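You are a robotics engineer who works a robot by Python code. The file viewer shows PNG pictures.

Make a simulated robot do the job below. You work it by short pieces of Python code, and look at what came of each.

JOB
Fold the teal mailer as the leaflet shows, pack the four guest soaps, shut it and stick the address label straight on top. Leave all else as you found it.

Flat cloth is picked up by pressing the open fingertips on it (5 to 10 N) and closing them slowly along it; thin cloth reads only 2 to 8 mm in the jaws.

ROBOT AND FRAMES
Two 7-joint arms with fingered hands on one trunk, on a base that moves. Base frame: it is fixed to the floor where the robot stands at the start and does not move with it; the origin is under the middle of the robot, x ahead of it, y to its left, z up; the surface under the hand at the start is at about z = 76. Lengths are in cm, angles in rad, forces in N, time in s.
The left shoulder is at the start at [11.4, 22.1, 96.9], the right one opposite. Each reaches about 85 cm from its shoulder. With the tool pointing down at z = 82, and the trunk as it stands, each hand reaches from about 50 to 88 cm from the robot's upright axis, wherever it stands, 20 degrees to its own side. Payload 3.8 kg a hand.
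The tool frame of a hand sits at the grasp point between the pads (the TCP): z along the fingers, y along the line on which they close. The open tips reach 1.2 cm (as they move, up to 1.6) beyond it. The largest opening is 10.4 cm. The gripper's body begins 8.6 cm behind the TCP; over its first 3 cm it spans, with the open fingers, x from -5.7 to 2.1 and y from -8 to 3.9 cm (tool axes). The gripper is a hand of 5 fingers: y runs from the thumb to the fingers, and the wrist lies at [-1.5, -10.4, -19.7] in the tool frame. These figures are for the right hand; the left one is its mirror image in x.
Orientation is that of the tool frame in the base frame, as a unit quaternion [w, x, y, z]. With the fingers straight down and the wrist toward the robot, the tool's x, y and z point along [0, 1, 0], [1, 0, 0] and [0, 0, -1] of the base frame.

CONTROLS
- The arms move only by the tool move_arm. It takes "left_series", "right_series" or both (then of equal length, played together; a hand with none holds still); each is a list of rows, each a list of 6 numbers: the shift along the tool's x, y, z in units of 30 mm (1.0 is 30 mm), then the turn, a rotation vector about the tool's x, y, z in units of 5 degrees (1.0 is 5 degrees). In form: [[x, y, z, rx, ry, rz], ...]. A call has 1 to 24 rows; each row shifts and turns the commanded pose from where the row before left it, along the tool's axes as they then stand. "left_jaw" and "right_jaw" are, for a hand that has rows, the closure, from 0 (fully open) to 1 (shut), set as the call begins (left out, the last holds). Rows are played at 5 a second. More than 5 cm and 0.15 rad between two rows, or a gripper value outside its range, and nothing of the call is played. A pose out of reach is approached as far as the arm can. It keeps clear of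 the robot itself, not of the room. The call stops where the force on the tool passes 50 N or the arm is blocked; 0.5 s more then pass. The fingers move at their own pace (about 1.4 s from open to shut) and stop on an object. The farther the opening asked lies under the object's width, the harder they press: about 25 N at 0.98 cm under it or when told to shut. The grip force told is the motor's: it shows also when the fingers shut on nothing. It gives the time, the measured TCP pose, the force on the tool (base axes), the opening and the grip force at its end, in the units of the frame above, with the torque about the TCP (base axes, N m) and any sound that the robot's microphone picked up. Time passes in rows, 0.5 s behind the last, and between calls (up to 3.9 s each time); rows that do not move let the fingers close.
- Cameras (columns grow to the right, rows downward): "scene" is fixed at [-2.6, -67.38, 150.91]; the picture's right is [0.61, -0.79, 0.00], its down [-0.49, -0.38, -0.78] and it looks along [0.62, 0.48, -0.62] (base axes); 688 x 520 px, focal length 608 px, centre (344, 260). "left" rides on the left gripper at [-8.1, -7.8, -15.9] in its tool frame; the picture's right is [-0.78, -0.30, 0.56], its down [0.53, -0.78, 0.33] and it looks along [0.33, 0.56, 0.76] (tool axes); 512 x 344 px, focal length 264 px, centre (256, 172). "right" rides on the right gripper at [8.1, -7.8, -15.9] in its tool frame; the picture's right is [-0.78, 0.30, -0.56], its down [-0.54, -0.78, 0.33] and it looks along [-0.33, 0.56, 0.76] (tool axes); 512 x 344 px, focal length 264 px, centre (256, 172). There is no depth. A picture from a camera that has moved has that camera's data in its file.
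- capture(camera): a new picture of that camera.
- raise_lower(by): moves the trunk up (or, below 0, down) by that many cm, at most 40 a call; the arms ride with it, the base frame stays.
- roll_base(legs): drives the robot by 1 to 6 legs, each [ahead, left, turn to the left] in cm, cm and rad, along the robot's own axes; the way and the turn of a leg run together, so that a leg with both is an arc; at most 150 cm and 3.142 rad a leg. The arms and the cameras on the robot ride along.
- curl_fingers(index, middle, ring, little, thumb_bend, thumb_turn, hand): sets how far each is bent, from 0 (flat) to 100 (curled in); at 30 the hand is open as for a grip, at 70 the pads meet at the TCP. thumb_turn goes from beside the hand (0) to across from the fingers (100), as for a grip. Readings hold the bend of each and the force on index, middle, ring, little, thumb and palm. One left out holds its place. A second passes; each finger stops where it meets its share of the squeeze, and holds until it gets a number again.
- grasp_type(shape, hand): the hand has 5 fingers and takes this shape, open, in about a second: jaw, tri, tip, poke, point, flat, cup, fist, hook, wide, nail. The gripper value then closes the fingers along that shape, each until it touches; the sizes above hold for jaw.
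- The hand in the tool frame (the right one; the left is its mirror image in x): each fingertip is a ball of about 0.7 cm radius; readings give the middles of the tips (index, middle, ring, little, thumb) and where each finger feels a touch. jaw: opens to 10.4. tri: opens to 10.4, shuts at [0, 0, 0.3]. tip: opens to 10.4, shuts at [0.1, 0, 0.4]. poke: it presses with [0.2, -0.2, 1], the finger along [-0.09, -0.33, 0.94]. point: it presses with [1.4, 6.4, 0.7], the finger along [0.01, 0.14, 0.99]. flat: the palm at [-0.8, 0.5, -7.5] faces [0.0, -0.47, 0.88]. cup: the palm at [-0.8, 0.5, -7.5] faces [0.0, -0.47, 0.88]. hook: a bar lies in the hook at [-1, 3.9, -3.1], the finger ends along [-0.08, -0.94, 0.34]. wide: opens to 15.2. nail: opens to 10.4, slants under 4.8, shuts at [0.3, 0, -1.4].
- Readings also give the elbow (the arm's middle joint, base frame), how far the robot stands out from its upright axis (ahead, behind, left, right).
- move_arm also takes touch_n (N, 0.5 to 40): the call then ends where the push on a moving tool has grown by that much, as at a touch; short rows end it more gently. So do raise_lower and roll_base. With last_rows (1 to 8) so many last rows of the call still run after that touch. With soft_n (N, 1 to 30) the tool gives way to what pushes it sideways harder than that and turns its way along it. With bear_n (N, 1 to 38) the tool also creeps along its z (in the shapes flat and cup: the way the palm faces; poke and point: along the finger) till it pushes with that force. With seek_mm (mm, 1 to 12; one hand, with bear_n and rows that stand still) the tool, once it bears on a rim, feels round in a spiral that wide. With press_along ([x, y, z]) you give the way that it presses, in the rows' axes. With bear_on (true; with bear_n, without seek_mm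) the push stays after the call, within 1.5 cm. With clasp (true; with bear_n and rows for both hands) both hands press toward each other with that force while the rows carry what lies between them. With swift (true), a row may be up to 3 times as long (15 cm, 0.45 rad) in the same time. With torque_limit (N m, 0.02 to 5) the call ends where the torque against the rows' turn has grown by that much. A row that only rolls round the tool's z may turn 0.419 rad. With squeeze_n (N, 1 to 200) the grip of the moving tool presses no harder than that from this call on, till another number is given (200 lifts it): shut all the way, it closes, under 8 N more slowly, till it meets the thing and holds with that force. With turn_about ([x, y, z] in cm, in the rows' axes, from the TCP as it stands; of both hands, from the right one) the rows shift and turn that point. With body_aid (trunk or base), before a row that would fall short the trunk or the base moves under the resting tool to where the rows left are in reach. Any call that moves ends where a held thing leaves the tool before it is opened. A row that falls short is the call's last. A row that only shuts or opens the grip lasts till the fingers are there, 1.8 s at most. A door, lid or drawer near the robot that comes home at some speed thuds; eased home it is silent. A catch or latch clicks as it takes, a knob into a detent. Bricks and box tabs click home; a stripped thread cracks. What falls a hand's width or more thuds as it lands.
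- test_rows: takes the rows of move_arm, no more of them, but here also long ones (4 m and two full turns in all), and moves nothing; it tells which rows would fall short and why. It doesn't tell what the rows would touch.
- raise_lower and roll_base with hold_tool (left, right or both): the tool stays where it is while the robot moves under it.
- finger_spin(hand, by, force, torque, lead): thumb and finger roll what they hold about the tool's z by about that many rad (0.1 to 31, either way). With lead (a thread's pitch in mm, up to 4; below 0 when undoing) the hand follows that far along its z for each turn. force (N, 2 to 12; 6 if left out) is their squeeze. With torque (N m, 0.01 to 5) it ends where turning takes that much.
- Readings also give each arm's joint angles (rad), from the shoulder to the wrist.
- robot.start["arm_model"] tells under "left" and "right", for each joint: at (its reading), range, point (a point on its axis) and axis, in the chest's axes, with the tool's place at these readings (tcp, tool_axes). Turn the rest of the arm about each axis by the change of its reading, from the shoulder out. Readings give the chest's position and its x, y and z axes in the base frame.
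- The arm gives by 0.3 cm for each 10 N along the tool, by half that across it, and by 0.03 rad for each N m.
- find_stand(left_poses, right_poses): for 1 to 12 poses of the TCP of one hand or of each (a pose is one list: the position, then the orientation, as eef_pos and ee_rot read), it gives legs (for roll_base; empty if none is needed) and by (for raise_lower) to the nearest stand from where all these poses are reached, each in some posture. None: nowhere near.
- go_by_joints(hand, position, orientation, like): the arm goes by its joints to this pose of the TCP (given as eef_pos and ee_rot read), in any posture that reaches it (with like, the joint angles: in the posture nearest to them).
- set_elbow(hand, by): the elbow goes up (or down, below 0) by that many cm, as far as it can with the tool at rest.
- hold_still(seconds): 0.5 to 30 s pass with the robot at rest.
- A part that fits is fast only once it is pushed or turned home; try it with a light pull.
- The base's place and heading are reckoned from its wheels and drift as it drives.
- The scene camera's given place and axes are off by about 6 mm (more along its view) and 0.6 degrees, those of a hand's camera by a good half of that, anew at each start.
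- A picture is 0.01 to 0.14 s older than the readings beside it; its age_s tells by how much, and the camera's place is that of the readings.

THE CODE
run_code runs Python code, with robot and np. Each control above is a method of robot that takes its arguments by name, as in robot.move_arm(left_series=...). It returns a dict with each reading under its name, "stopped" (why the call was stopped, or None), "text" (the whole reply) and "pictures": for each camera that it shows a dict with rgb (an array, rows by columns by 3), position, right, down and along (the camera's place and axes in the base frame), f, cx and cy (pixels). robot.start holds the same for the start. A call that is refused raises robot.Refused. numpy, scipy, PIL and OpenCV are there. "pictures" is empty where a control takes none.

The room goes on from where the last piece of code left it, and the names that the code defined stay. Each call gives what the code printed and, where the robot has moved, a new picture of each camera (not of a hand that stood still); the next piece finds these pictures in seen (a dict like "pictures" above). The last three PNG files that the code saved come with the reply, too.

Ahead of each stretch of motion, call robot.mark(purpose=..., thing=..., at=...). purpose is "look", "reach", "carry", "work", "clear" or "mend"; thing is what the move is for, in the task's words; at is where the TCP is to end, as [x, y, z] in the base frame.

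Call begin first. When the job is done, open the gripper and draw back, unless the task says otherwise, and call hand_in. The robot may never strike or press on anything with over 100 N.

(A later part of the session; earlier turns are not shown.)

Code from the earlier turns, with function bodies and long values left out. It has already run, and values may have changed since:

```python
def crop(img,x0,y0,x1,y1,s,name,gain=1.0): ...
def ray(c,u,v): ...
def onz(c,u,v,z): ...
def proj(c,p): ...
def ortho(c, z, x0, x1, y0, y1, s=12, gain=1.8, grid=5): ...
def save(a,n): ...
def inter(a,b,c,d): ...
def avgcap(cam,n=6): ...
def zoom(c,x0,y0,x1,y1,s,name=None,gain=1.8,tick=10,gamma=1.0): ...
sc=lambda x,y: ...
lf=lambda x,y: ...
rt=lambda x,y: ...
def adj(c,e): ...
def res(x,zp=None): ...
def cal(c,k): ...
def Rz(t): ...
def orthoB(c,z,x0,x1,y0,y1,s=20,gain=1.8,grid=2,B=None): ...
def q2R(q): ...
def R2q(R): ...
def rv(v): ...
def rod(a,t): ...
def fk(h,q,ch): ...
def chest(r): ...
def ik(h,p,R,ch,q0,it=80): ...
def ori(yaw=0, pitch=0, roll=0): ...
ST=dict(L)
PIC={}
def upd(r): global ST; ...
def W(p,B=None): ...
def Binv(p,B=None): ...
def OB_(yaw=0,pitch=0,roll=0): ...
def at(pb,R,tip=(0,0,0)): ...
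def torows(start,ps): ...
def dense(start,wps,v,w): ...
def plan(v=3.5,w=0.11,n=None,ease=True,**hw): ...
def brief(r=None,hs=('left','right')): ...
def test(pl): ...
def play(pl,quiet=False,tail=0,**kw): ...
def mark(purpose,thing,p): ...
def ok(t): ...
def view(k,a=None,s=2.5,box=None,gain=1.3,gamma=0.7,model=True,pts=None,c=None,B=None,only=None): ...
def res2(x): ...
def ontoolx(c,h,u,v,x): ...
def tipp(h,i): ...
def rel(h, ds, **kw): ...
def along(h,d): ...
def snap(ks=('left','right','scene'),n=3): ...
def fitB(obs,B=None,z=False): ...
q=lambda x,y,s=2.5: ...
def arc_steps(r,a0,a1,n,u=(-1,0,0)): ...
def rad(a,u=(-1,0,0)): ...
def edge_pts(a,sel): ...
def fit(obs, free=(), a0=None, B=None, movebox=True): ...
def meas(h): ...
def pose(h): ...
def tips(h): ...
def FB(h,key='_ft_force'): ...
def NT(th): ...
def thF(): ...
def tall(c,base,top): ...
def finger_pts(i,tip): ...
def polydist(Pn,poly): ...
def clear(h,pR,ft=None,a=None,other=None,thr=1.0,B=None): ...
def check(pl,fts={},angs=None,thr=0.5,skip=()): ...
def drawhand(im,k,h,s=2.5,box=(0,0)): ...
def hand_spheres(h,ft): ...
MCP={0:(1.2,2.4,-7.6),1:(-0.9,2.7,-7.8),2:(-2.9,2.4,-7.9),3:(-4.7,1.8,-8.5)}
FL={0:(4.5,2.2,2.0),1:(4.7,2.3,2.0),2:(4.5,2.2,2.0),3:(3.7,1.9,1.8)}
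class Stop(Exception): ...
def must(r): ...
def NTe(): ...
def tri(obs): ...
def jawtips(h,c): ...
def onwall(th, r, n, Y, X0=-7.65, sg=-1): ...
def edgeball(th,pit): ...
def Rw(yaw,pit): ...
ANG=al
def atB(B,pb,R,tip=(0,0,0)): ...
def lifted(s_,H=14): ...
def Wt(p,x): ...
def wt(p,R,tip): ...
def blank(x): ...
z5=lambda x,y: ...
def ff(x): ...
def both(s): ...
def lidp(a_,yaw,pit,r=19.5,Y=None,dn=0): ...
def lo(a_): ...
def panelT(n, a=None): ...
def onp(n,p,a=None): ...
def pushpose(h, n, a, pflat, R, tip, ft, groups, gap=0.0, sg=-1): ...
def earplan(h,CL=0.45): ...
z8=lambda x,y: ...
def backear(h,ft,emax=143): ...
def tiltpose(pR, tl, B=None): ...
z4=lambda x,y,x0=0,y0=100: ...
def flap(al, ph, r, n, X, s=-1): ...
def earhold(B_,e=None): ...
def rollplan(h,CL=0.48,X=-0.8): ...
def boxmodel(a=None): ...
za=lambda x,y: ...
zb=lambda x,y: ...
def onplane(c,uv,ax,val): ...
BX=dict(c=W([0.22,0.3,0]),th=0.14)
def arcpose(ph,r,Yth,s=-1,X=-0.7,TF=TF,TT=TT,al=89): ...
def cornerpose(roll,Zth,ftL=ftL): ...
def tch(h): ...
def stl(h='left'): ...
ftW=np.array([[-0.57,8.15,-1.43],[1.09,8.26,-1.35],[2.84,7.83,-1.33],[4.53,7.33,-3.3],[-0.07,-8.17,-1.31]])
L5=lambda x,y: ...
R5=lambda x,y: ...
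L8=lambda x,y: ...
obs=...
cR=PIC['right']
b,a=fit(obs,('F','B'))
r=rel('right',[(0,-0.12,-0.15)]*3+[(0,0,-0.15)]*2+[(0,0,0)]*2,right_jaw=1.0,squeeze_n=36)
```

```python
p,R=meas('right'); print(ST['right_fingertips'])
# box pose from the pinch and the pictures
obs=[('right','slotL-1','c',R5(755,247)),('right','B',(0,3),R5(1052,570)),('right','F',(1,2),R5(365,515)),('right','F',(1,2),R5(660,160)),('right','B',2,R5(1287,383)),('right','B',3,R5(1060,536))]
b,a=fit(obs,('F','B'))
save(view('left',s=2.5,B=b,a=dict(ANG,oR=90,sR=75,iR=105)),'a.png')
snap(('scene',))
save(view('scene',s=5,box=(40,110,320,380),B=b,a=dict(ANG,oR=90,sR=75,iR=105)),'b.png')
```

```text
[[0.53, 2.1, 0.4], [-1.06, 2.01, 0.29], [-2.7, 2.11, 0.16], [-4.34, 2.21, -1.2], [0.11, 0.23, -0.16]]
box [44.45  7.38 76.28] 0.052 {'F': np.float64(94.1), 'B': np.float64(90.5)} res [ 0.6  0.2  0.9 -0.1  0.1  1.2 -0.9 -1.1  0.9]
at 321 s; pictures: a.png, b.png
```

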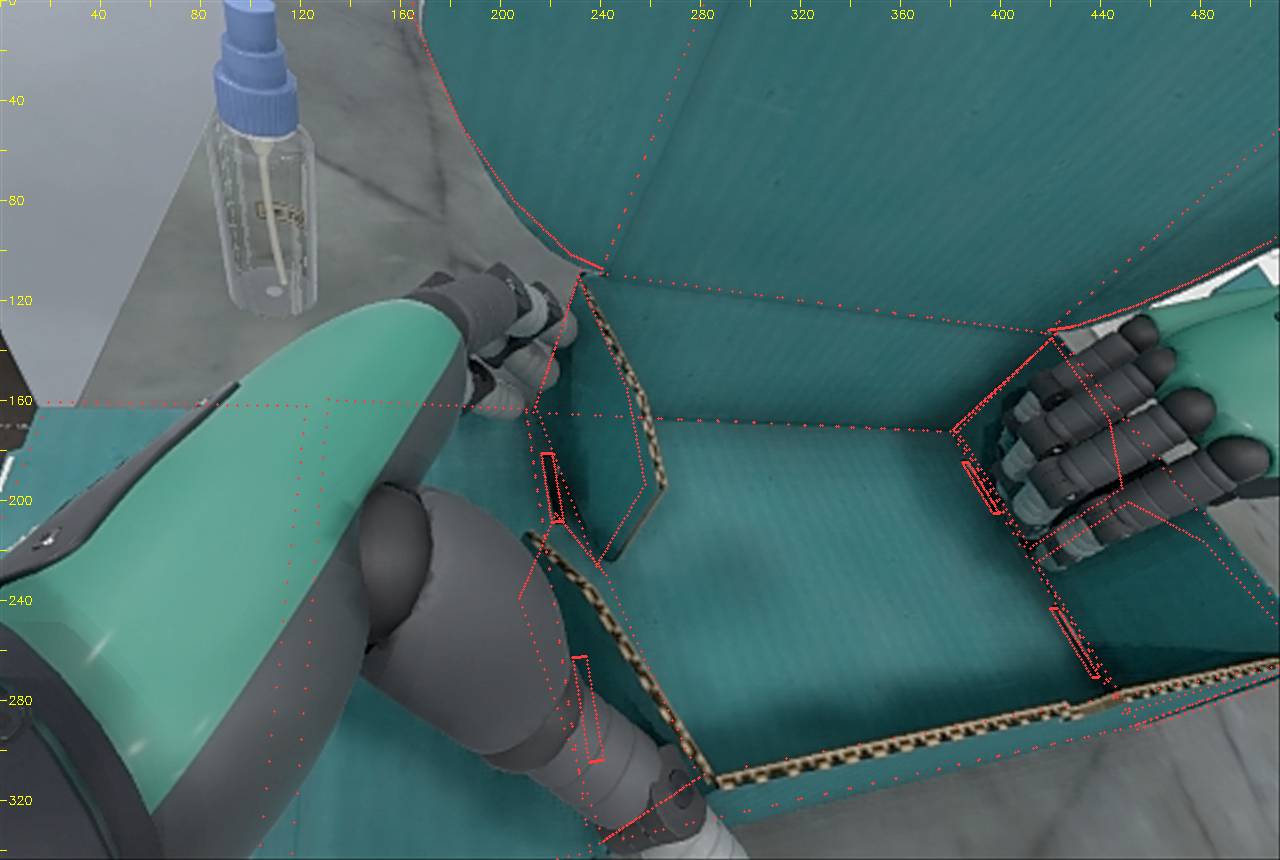

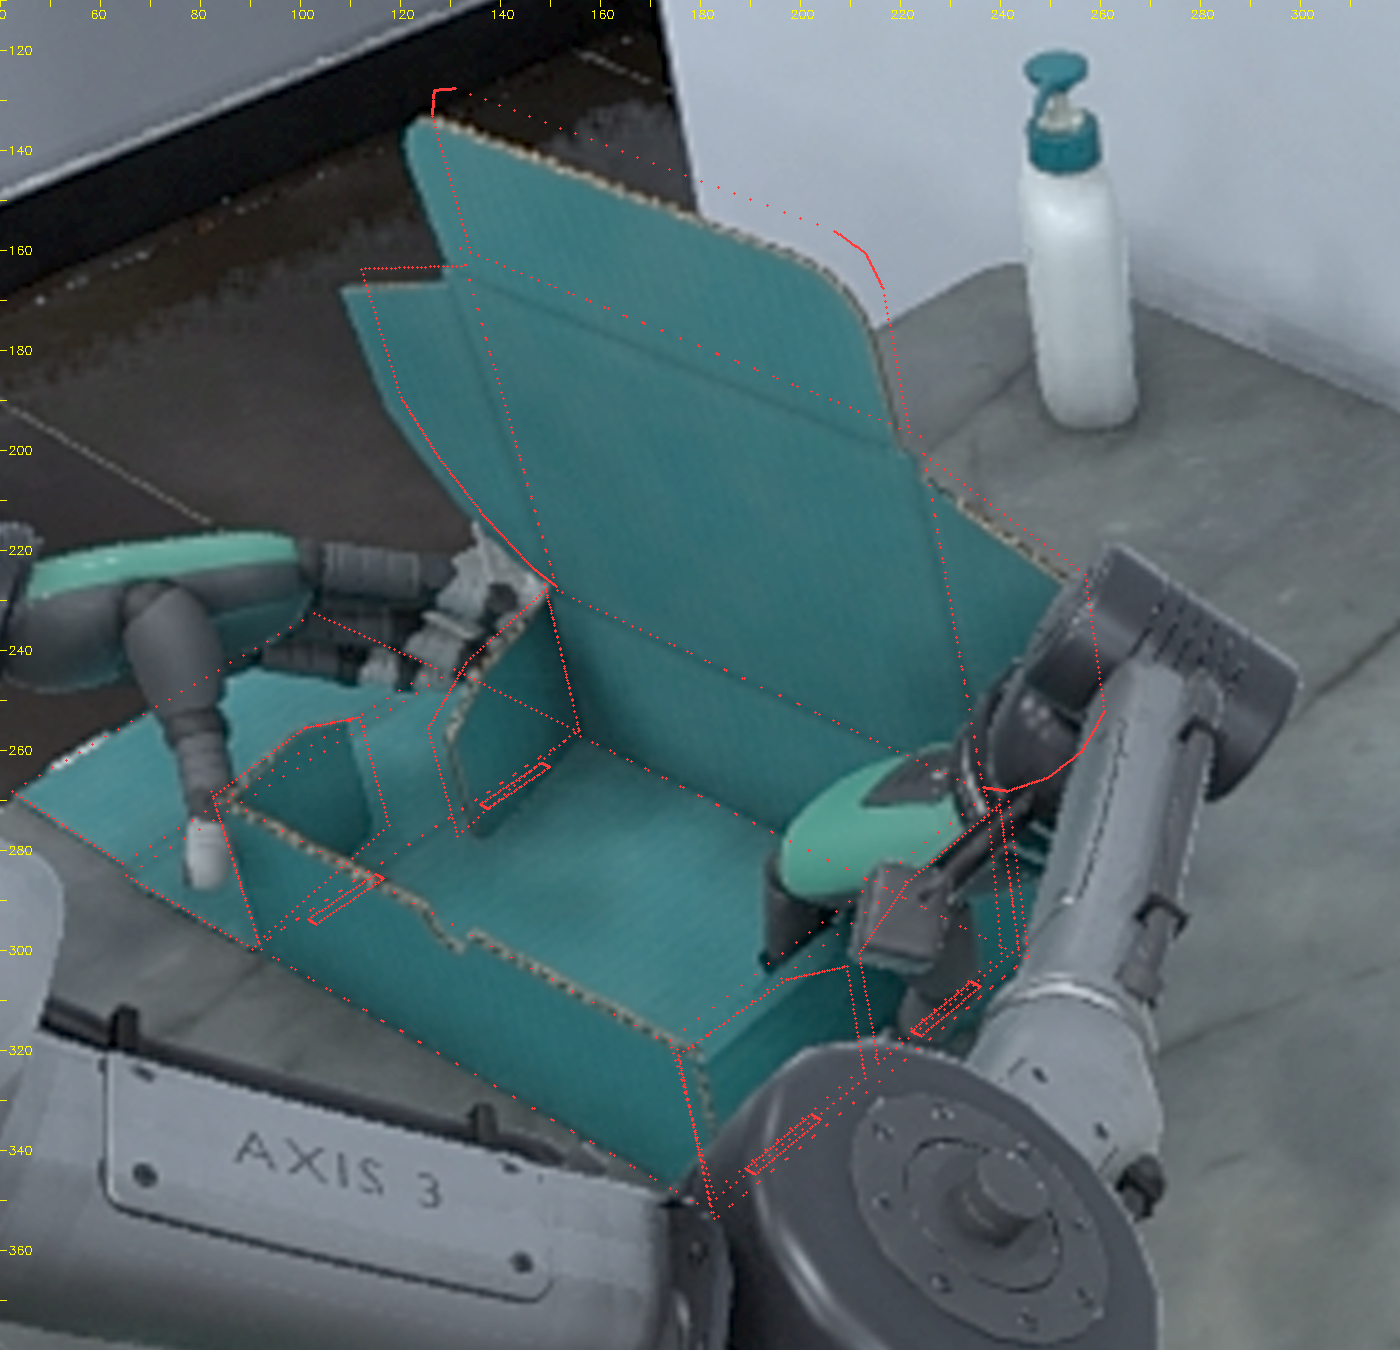

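```python
BX.update(dict(c=np.array([44.45,6.9,76.28]),th=0.055)); ANG.update(F=93,B=92,lid=3,oR=90,sR=75,iR=105,eBL=106,eFL=72)
print(MCP,FL)
ftR=np.array(ST['right_fingertips']); p,R=meas('right'); print(Binv(p),np.round(tips('right'),2))
c_t=(ftR[0]+ftR[4])/2; c_t[0]=0
pc=Binv(p+R@c_t); print('pinch',pc)
Pn,rr,nm=hand_spheres('right',ftR)
for pit in (2,10,15,20,25,30,35):
  for Z in (1.2,1.7):
    R2=OB_(90,pit); p2=at((pc[0],pc[1],Z),R2,c_t)
    Pb=Binv(Pn@R2.T+p2[0]); e=np.array([-11.15,7.62]); d=np.linalg.norm(Pb[:,1:]-e,axis=1)-rr
    i=np.argsort(d)[:3]; 
    e2=np.array([-11.95,7.45]); d2=np.linalg.norm(Pb[:,1:]-e2,axis=1)-rr; j=d2.argmin()
    print(pit,Z,[(nm[k],round(d[k],2),np.round((e-Pb[k,1:])/np.linalg.norm(e-Pb[k,1:]),2).tolist()) for k in i],'outer',nm[j],round(d2[j],2),'floor',round((Pb[:,2]-rr).min(),2))
```

```text
{0: (1.2, 2.4, -7.6), 1: (-0.9, 2.7, -7.8), 2: (-2.9, 2.4, -7.9), 3: (-4.7, 1.8, -8.5)} {0: (4.5, 2.2, 2.0), 1: (4.7, 2.3, 2.0), 2: (4.5, 2.2, 2.0), 3: (3.7, 1.9, 1.8)}
[  0.23 -12.74   1.75] [[ -0.47 -10.68   1.43]
 [  1.12 -10.64   1.53]
 [  2.75 -10.42   1.65]
 [  4.39 -10.23   3.01]
 [  0.1  -12.53   1.92]]
pinch [  0.13 -11.58   1.67]
2 1.2 [('f3', np.float64(-0.36), [-0.94, 0.35]), ('f3', np.float64(0.07), [-0.21, -0.98]), ('f2', np.float64(0.09), [-0.98, -0.19])] outer f3 0.41 floor 0.25
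2 1.7 [('f3', np.float64(-0.31), [-0.86, -0.52]), ('f0', np.float64(0.19), [-0.93, -0.36]), ('f2', np.float64(0.29), [-0.83, -0.56])] outer f3 0.49 floor 0.75
10 1.2 [('f0', np.float64(-0.77), [-0.96, -0.29]), ('f2', np.float64(-0.6), [-0.26, -0.97]), ('f3', np.float64(-0.51), [0.95, 0.32])] outer f3 -0.47 floor 0.39
10 1.7 [('f0', np.float64(-0.37), [-0.29, -0.96]), ('f3', np.float64(-0.37), [0.7, -0.72]), ('f3', np.float64(-0.14), [-0.12, 0.99])] outer f3 -0.2 floor 0.89
15 1.2 [('f1', np.float64(-0.63), [0.45, -0.89]), ('f0', np.float64(-0.54), [0.98, -0.19]), ('f2', np.float64(-0.34), [0.82, -0.58])] outer f3 -0.78 floor 0.47
15 1.7 [('f2', np.float64(-0.41), [-0.58, 0.81]), ('f0', np.float64(-0.25), [0.57, -0.82]), ('f1', np.float64(-0.16), [0.18, -0.98])] outer f3 -0.36 floor 0.97
20 1.2 [('f1', np.float64(-0.17), [0.93, -0.36]), ('f2', np.float64(-0.02), [0.23, 0.97]), ('f0', np.float64(0.02), [1.0, -0.06])] outer f0 -0.67 floor 0.39
20 1.7 [('f2', np.float64(-0.49), [0.49, 0.87]), ('f1', np.float64(-0.4), [-0.42, 0.91]), ('f0', np.float64(-0.29), [0.08, 1.0])] outer f3 -0.32 floor 0.89
25 1.2 [('f1', np.float64(0.05), [0.28, 0.96]), ('f2', np.float64(0.2), [0.62, 0.78]), ('f0', np.float64(0.31), [0.42, 0.91])] outer f1 -0.3 floor 0.31
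25 1.7 [('f1', np.float64(-0.41), [0.55, 0.84]), ('f2', np.float64(-0.13), [0.89, 0.46]), ('f0', np.float64(-0.11), [0.65, 0.76])] outer f2 -0.68 floor 0.81
30 1.2 [('f1', np.float64(0.29), [0.63, 0.78]), ('f2', np.float64(0.58), [0.79, 0.61]), ('f0', np.float64(0.59), [0.66, 0.75])] outer f1 -0.15 floor 0.2
30 1.7 [('f1', np.float64(-0.04), [0.87, 0.49]), ('f0', np.float64(0.26), [0.84, 0.54]), ('f2', np.float64(0.34), [0.95, 0.32])] outer f1 -0.64 floor 0.7
35 1.2 [('f1', np.float64(0.67), [0.78, 0.62]), ('f0', np.float64(0.97), [0.77, 0.64]), ('f1', np.float64(1.02), [0.0, 1.0])] outer f1 0.01 floor -0.09
35 1.7 [('f1', np.float64(0.42), [0.93, 0.36]), ('f1', np.float64(0.52), [0.0, 1.0]), ('f2', np.float64(0.58), [0.33, 0.95])] outer f1 -0.38 floor 0.41
at 321 s; pictures: none, as the robot has not moved
```

```python
ftP=np.array([[-0.26,0.03,0.34],[1.1,-0.5,-3.0],[2.7,-0.5,-3.3],[4.2,-0.3,-4.2],[0.3,-3.0,-3.5]])
TP=np.array([-0.26,0.03,0.34])
p0,R0=pose('left')
w1=(p0+Rz(BX['th'])@np.array([0,2.2,0.6]),R0)
w2=at((-1.5,12.5,10.5),OB_(0,3,-40))
w3=at((-5.5,4,14),OB_(0,12,-15))
Rp=OB_(0,22,0)
hov=at((-7.5,-9.0,12.0),Rp,TP); tgt=at((-5.8,-11.05,8.3),Rp,TP)
pl1=plan(left=[w1,w2],v=2.2); check(pl1,{'left':ftW},thr=0.6)
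oth=(meas('right'),None)
print(clear('left',hov,jawtips('left',0.9),other=oth,thr=2)); print(clear('left',tgt,ftP,other=oth,thr=2))
pl=plan(left=[w1,w2,w3,hov],v=3.0); test(pl); check(pl,{'left':jawtips('left',0.9)})
test(plan(left=[w1,w2,w3,hov,tgt],v=3.0))
```

```text
check left {'f1t-wL': (-0.5, 4), 'f0t-wL': (-0.4, 3), 'f1-wL': (-0.2, 4), 'f0-wL': (0.2, 3), 'f2t-wL': (0.2, 4)}
{}
{'f0t-iR': 0.0, 'f0t-oR': 0.5, 'f0t-eFR': 0.7, 'f1-other': 0.9, 'f0t-F': 1.0, 'f0-other': 1.3, 'f0-iR': 1.8, 'f0t-other': 2.0}
test 13 rows: every row is in reach
left fingertips at the last pose, as now bent (base frame): [[44.2, -2.5, 92.6], [43.7, -1.1, 92.0], [43.4, 0.6, 91.9], [42.3, 2.2, 93.8], [29.5, -2.7, 86.7]]
check left {'tht-eFL': (-0.7, 1), 'th-eFL': (-0.5, 0), 'f2t-eFL': (-0.1, 0), 'f1t-eFL': (0.1, 1)}
test 15 rows: every row is in reach
left fingertips at the last pose, as now bent (base frame): [[46.0, -4.5, 88.9], [45.5, -3.0, 88.3], [45.2, -1.3, 88.3], [44.1, 0.2, 90.1], [31.3, -4.7, 83.0]]
at 321 s; pictures: scene
```

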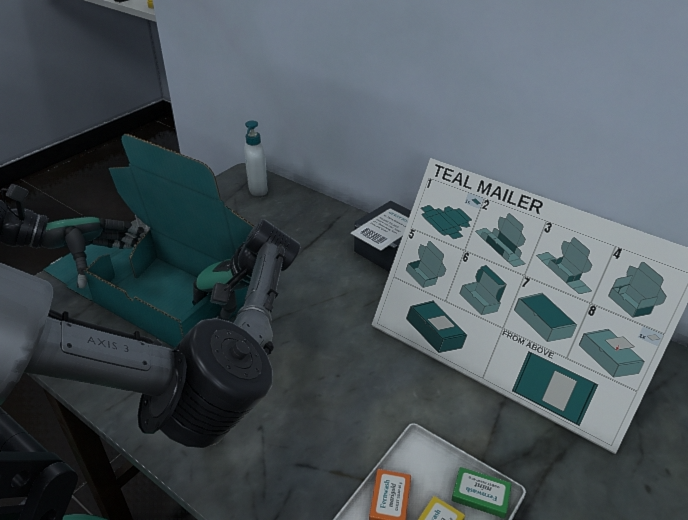

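```python
w1=(p0+Rz(BX['th'])@np.array([-0.3,1.8,0.3]),R0)
w1b=(p0+Rz(BX['th'])@np.array([-1.8,3.0,2.2]),R0)
w2=at((-3.5,11.5,10.8),OB_(0,3,-42))
w3=at((-6.0,3,13.5),OB_(0,12,-15))
A_=dict(ANG,eBL=74,eFL=70,B=90)
pl1=plan(left=[w1,w1b],v=1.6); check(pl1,{'left':ftW},A_,thr=0.6)
mark('reach','top of the mailer right side wall',hov[0])
r=must(play(pl1,quiet=True)); print([l for l in r['text'].split('\n') if 'oun' in l or 'lick' in l])
pl=plan(left=[w2,w3,hov],v=3.2); check({'left':pl['left'][:3]},{'left':ftW},A_,thr=0.6)
r=must(play(pl,left_jaw=0.8,quiet=True))
r=upd(robot.grasp_type(shape='poke',hand='left')); brief(r); print(ST['left_fingertips']); stl('right')
snap(('left','right'),5)
save(view('left',pts=[(-5.8,-11.1,7.62)]),'a.png'); save(view('right',pts=[(-5.8,-11.1,7.62)]),'b.png')
```

```text
check left {'f0t-eBL': (0.3, 0)}
Traceback (most recent call last):
  File "code146", line 8, in <module>
    r=must(play(pl1,quiet=True)); print([l for l in r['text'].split('\n') if 'oun' in l or 'lick' in l])
  File "code38", line 4, in must
    if r['stopped']: raise Stop(r['stopped'])
                     ^^^^^^^^^^^^^^^^^^^^^^^^
Stop: stopped in row 4 (left hand): the held thing left the tool; the commanded pose is now the measured one
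at 322 s; pictures: scene, left
```

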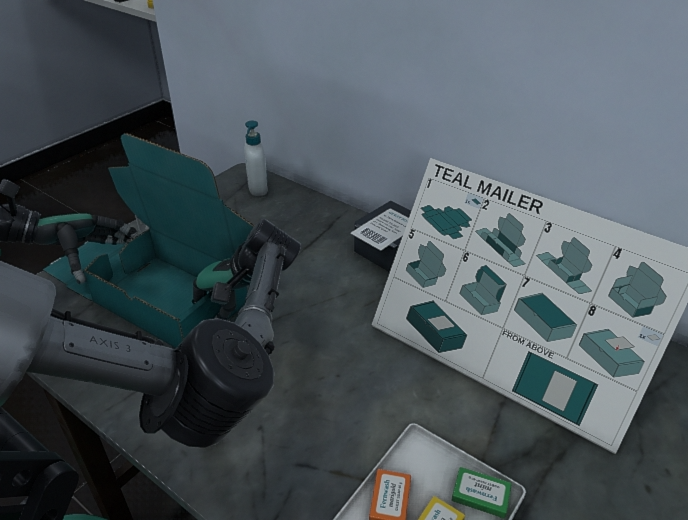

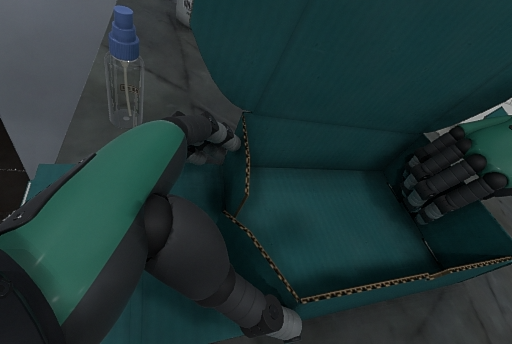

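```python
print(r['text'][-400:]); brief(None); stl()
pl=plan(left=[w1b,w2,w3,hov],v=3.0); check({'left':pl['left'][:3]},{'left':np.array(ST['left_fingertips'])},A_,thr=0.6); check({'left':pl['left'][2:]},{'left':jawtips('left',0.2)},A_,thr=0.6)
print([np.round(Binv(p[0]),1).tolist() for p in pl['left']])
```

```text
-1.126, -1.281]
right_elbow: [21.12, -33.68, 105.06]
right joints allow a turn about the tool's z of: [3.316, -1.396]
trunk travel left (down, up): [-31.5, 14.1]
robot x, y, heading: [0.07, 0.06, -0.001]
stands out: [53.4, 31.6, 54.9, 41.7]
chest position: [-1.59, 0.09, 124.37]
chest axes: [[0.9986, 0.0, -0.0522], [0.0, 1.0, -0.0002], [0.0522, 0.0002, 0.9986]]
stops so far: 1, the hardest at 52 N
t 322.2 stopped: stopped in row 4 (left hand): the held thing left the tool; the commanded pose is now the measured one
  left B [-1.51 12.01  5.08] F [0.5, 0.5, 0.2] T [0.03, 0.0, 0.03] gap 13.4 ff [0.5, 0.0, 0.0, 0.0, 0.1, 0.0] q [0.5, 1.21, -1.27, 1.76, 0.92, 0.17, 1.25]
  right B [  0.15 -12.66   1.89] F [-2.1, -1.2, 4.2] T [0.07, 0.05, 0.1] gap 1.68 ff [11.2, 4.2, 2.3, 0.0, 19.0, 0.0] q [0.77, 0.5, -1.04, 1.28, 1.53, -1.13, -1.28]
  tips [[5.44, 12.68, 5.71], [5.55, 13.61, 4.21], [-8.37, 11.93, 5.52]] touch [[5.43, 12.17, 5.62], None, None, None, None] ff [0.5, 0.0, 0.0, 0.0, 0.1, 0.0] bend [24.0, 23.0, 20.0, 11.0, 0.0, 100.0]
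check left {'f0t-eBL': (0.5, 0)}
check left {}
[[-2.4, 13.1, 6.1], [-3.0, 13.3, 8.0], [-3.3, 12.4, 9.8], [-3.6, 11.2, 11.0], [-4.1, 9.8, 11.9], [-4.7, 8.1, 12.6], [-5.3, 6.1, 13.2], [-5.8, 3.9, 13.5], [-6.3, 1.6, 13.5], [-6.7, -1.0, 13.4], [-7.1, -3.9, 13.1], [-7.5, -7.1, 12.6], [-7.7, -8.7, 12.3]]
at 322 s; pictures: none, as the robot has not moved
```

```python
mark('reach','top of the mailer right side wall',hov[0])
r=must(play(pl,left_jaw=0.8,quiet=True))
r=upd(robot.grasp_type(shape='poke',hand='left')); brief(r); print(ST['left_fingertips']); stl('right')
snap(('left','right'),5)
save(view('left',pts=[(-5.8,-11.1,7.62)]),'a.png'); save(view('right',pts=[(-5.8,-11.1,7.62)]),'b.png')
```

```text
t 327.2 stopped: None
  left B [-7.76 -8.56 12.43] F [0.6, 1.2, -0.7] T [0.01, 0.03, 0.05] gap 0.02 ff [0.1, 0.0, 0.0, 0.0, 0.0, 0.0] q [0.05, 0.22, -1.0, 2.09, -0.78, -1.37, 1.04]
  right B [  0.09 -12.67   1.9 ] F [1.0, -0.5, 3.7] T [0.09, -0.01, 0.07] gap 1.6 ff [11.7, 5.0, 2.1, 0.1, 19.3, 0.0] q [0.78, 0.5, -1.04, 1.27, 1.53, -1.13, -1.28]
   ['right_touch: [[0.47, 1.87, 0.28], [-1.0, 1.63, 0.19], [-2.75, 1.53, -0.02], -, [0.09, 0.87, 0.03]]', 'stops so far: 1, the hardest at 52 N']
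[[-0.22, 0.38, 0.41], [0.86, -0.3, -4.54], [2.47, -0.69, -5.17], [3.72, -0.86, -5.67], [-1.1, 0.06, -3.81]]
  tips [[-0.52, -10.47, 1.88], [0.97, -10.52, 1.75], [-0.02, -12.42, 2.19]] touch [[-0.53, -10.85, 1.81], [0.96, -10.97, 1.89], [2.71, -10.93, 2.09], None, [-0.06, -11.83, 2.02]] ff [11.7, 5.0, 2.1, 0.1, 19.3, 0.0] bend [59.0, 60.0, 60.0, 60.0, 75.0, 100.0]
at 327 s; pictures: scene, left, a.png, b.png
```

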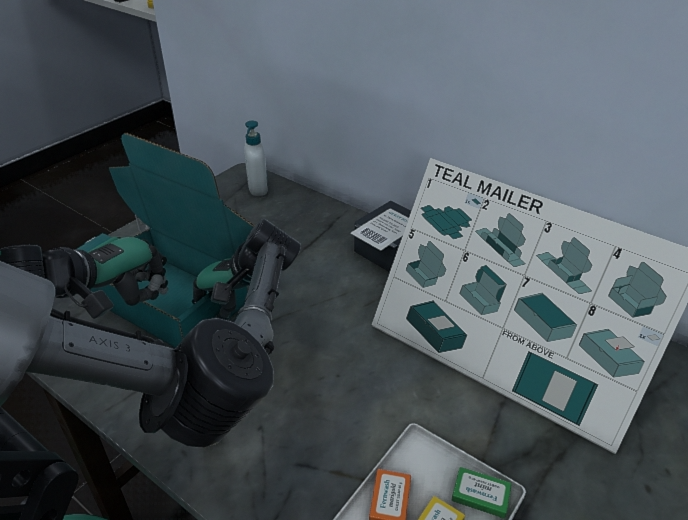

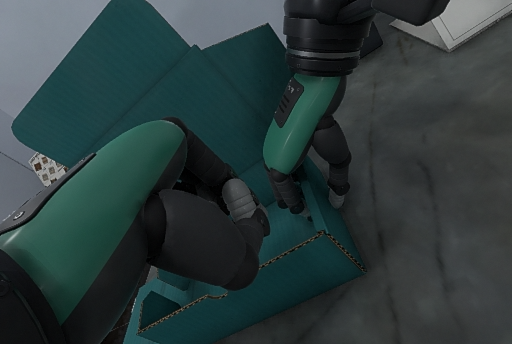

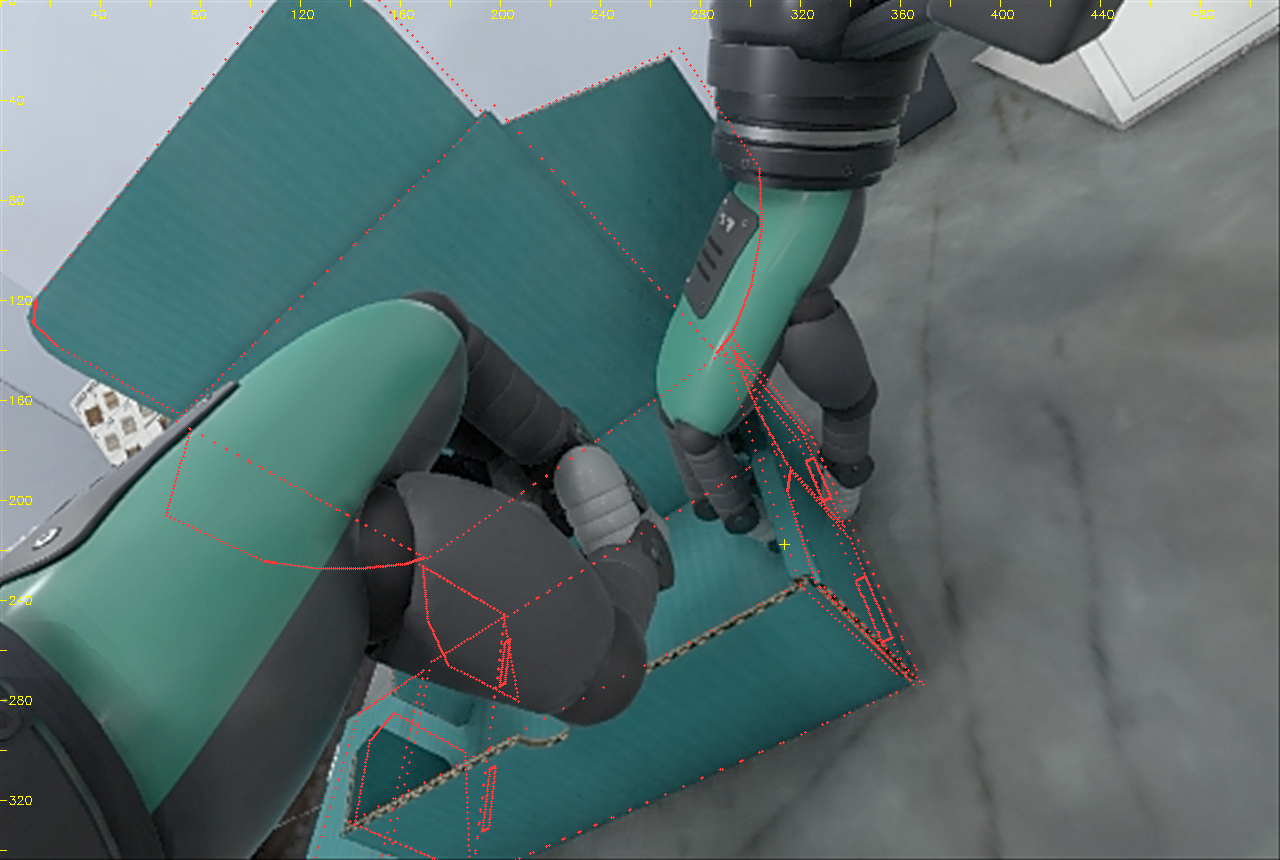

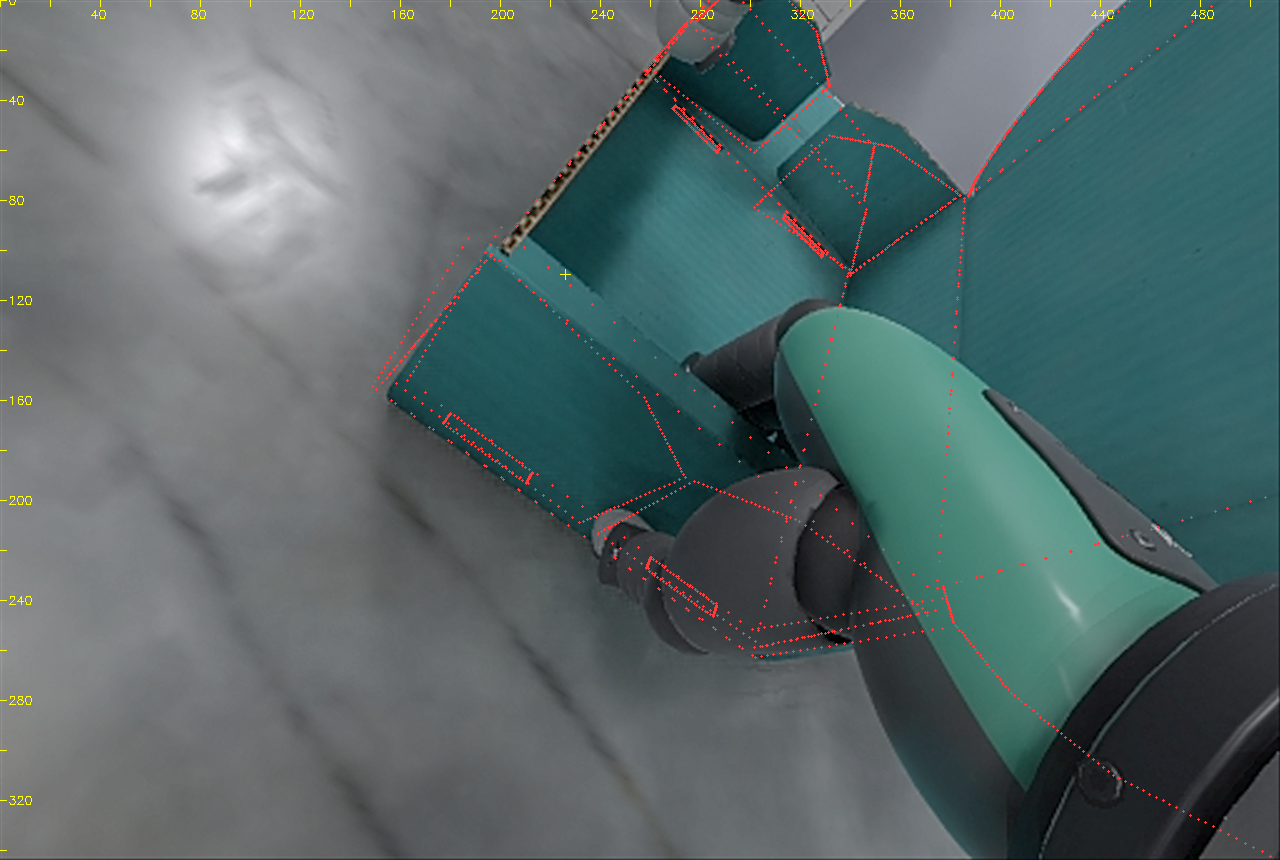

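```python
save(view('left',s=14,box=(285,160,355,250),model=False,gain=1.8,pts=[(-5.8,-11.1,7.62)]),'a.png'); save(view('right',s=14,box=(180,75,260,140),model=False,gain=1.7,pts=[(-5.8,-11.1,7.62)]),'b.png')
```

```text
at 327 s; pictures: a.png, b.png
```

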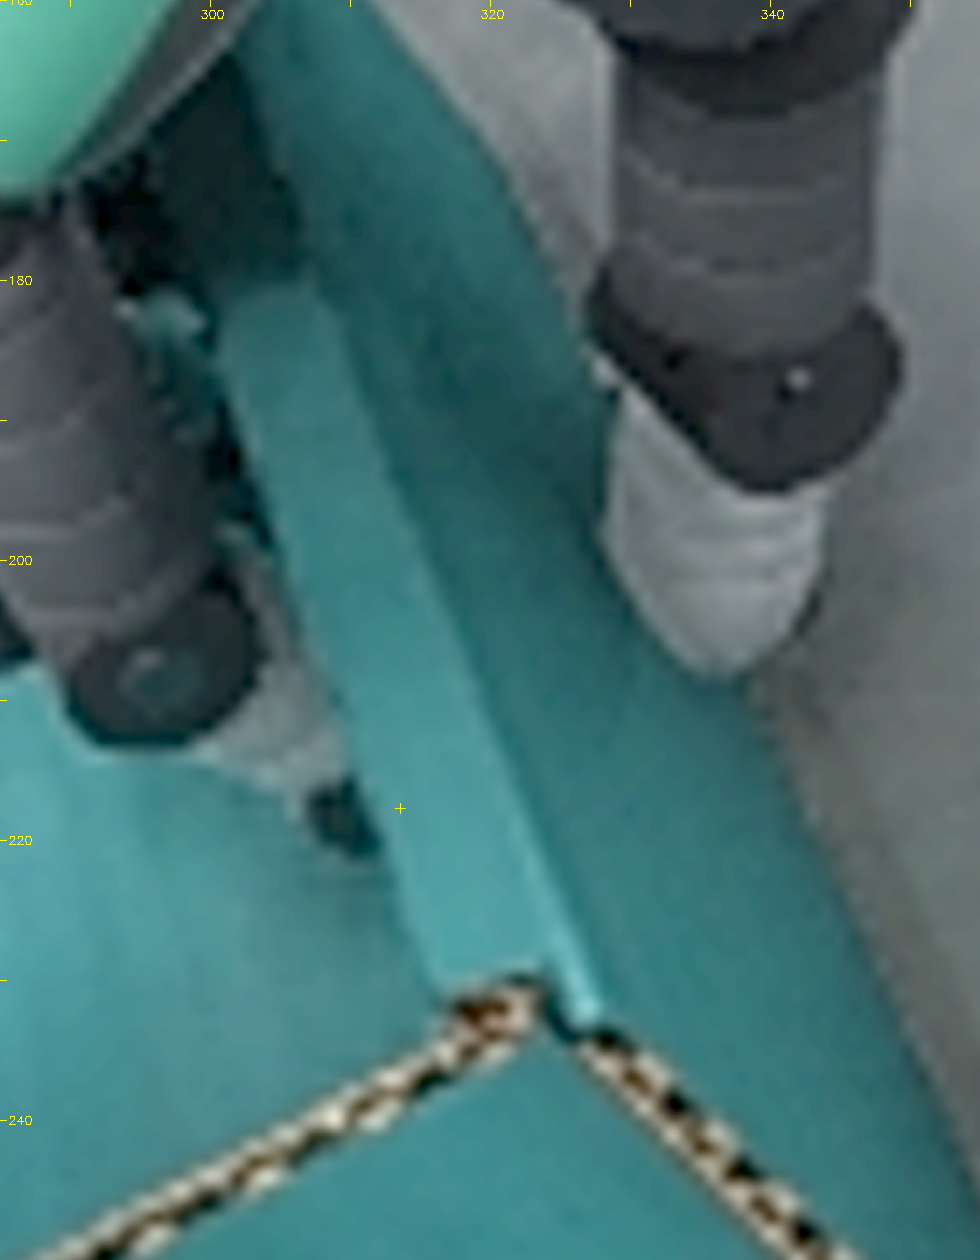

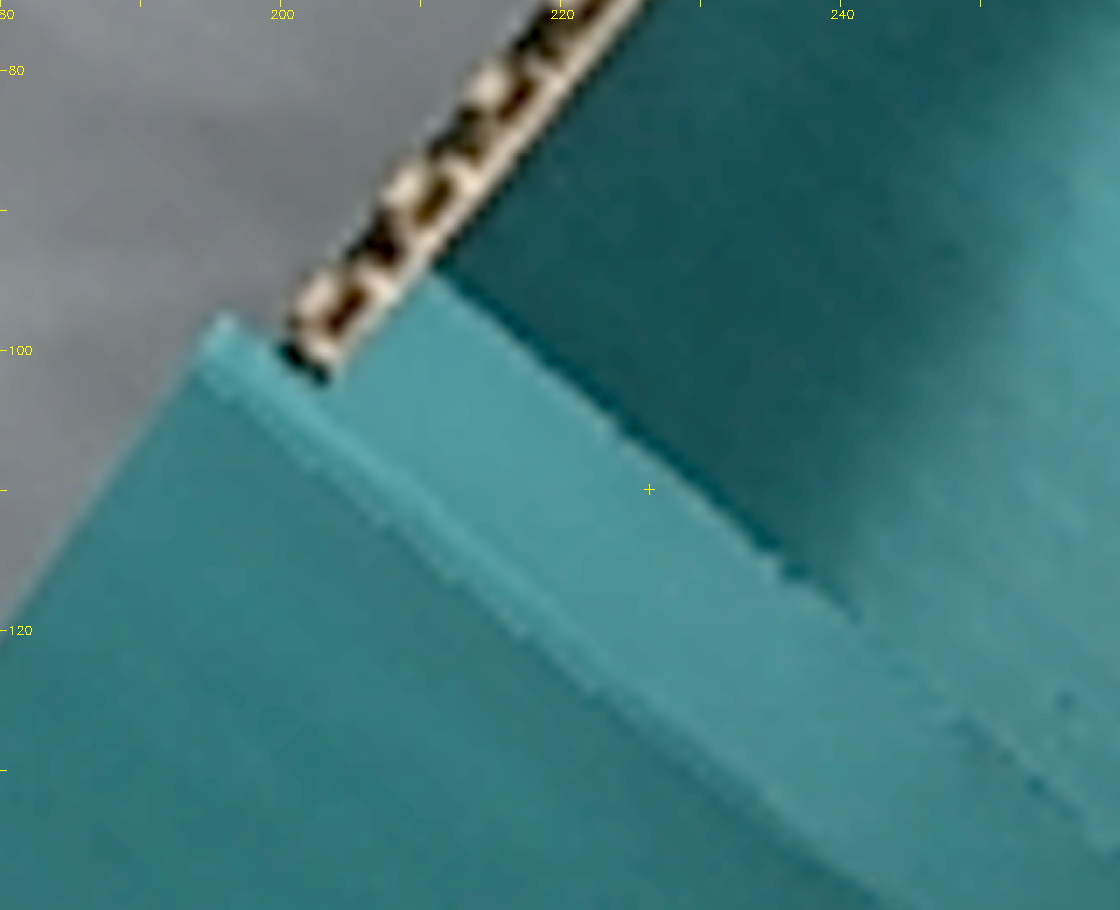

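```python
def snd(r): 
    s=[l for l in r['text'].split('\n') if any(k in l.lower() for k in ('sound','click','thud','crack','heard'))]
    if s: print('SOUND',s)
TP=tipp('left',0); Rp=OB_(0,20,0)
pre=at((-5.6,-10.98,9.1),Rp,TP); tgt=at((-5.6,-10.98,7.9),Rp,TP)
print(clear('left',tgt,other=(meas('right'),None),thr=1.5))
mark('work','top of the mailer right side wall',tgt[0])
r=must(play(plan(left=[at((-6.0,-10.7,10.3),Rp,TP),pre],v=1.5),quiet=True))
r=play(plan(left=[tgt],v=0.3,ease=False),touch_n=4,quiet=True); stl(); snd(r)
r=upd(robot.move_arm(left_series=[[0.]*6]*5,bear_n=26,press_along=along('left',(0,0,-1)))); brief(r); stl(); snd(r)
snap(('left','right'),5)
save(view('left',s=8,box=(230,120,400,290),model=False,gain=1.8),'a.png'); save(view('right',s=7,box=(130,40,300,200),model=False,gain=1.7),'b.png')
```

```text
{'f0t-iR': -0.3, 'f0t-oR': 0.2, 'f0t-eFR': 0.3, 'f1-other': 0.7, 'f0-other': 0.8, 'f0t-F': 1.0, 'f0-iR': 1.4}
  tips [[-6.11, -11.28, 8.26], [-8.19, -9.94, 12.8], [-7.79, -11.48, 12.24]] touch [[-5.64, -11.25, 7.62], None, None, None, None] ff [2.9, 0.0, 0.0, 0.1, 0.0, 0.1] bend [71.0, 93.0, 95.0, 96.0, 100.0, 100.0]
t 331.1 stopped: None
  left B [ -6.01 -10.9    7.53] F [-3.9, 1.3, 24.9] T [0.01, -0.12, -0.01] gap 0.02 ff [24.8, 0.0, 0.0, 0.0, 0.1, 0.0] q [0.08, 0.15, -0.99, 1.9, -0.78, -1.28, 1.12]
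  right B [  0.15 -12.61   1.9 ] F [3.5, -0.1, 0.1] T [0.03, 0.06, 0.0] gap 1.63 ff [11.9, 5.1, 2.4, 0.0, 20.2, 0.0] q [0.78, 0.5, -1.04, 1.27, 1.53, -1.12, -1.28]
   ['left_mean force: [-2.83, 1.22, 18.88]', 'left_touch: [[-0.14, 0.34, 1.02], -, -, -, -]', 'right_mean force: [2.7, -0.03, 1.32]', 'right_touch: [[0.54, 1.85, 0.38], [-1.03, 1.68, 0.32], [-2.66, 1.57, 0.02], -, [0.06, 0.71, -0.1]]', "left joints allow a turn about the tool's z of: [5.061, -0.349]", 'heard: click, click', 'stops so far: 1, the hardest at 52 N']
  tips [[-6.12, -11.13, 7.96], [-8.31, -9.87, 12.5], [-7.89, -11.42, 11.97]] touch [[-5.51, -11.03, 7.42], None, None, None, None] ff [24.8, 0.0, 0.0, 0.0, 0.1, 0.0] bend [71.0, 93.0, 95.0, 96.0, 100.0, 100.0]
SOUND ['heard: click, click']
at 331 s; pictures: scene, left, a.png, b.png
```

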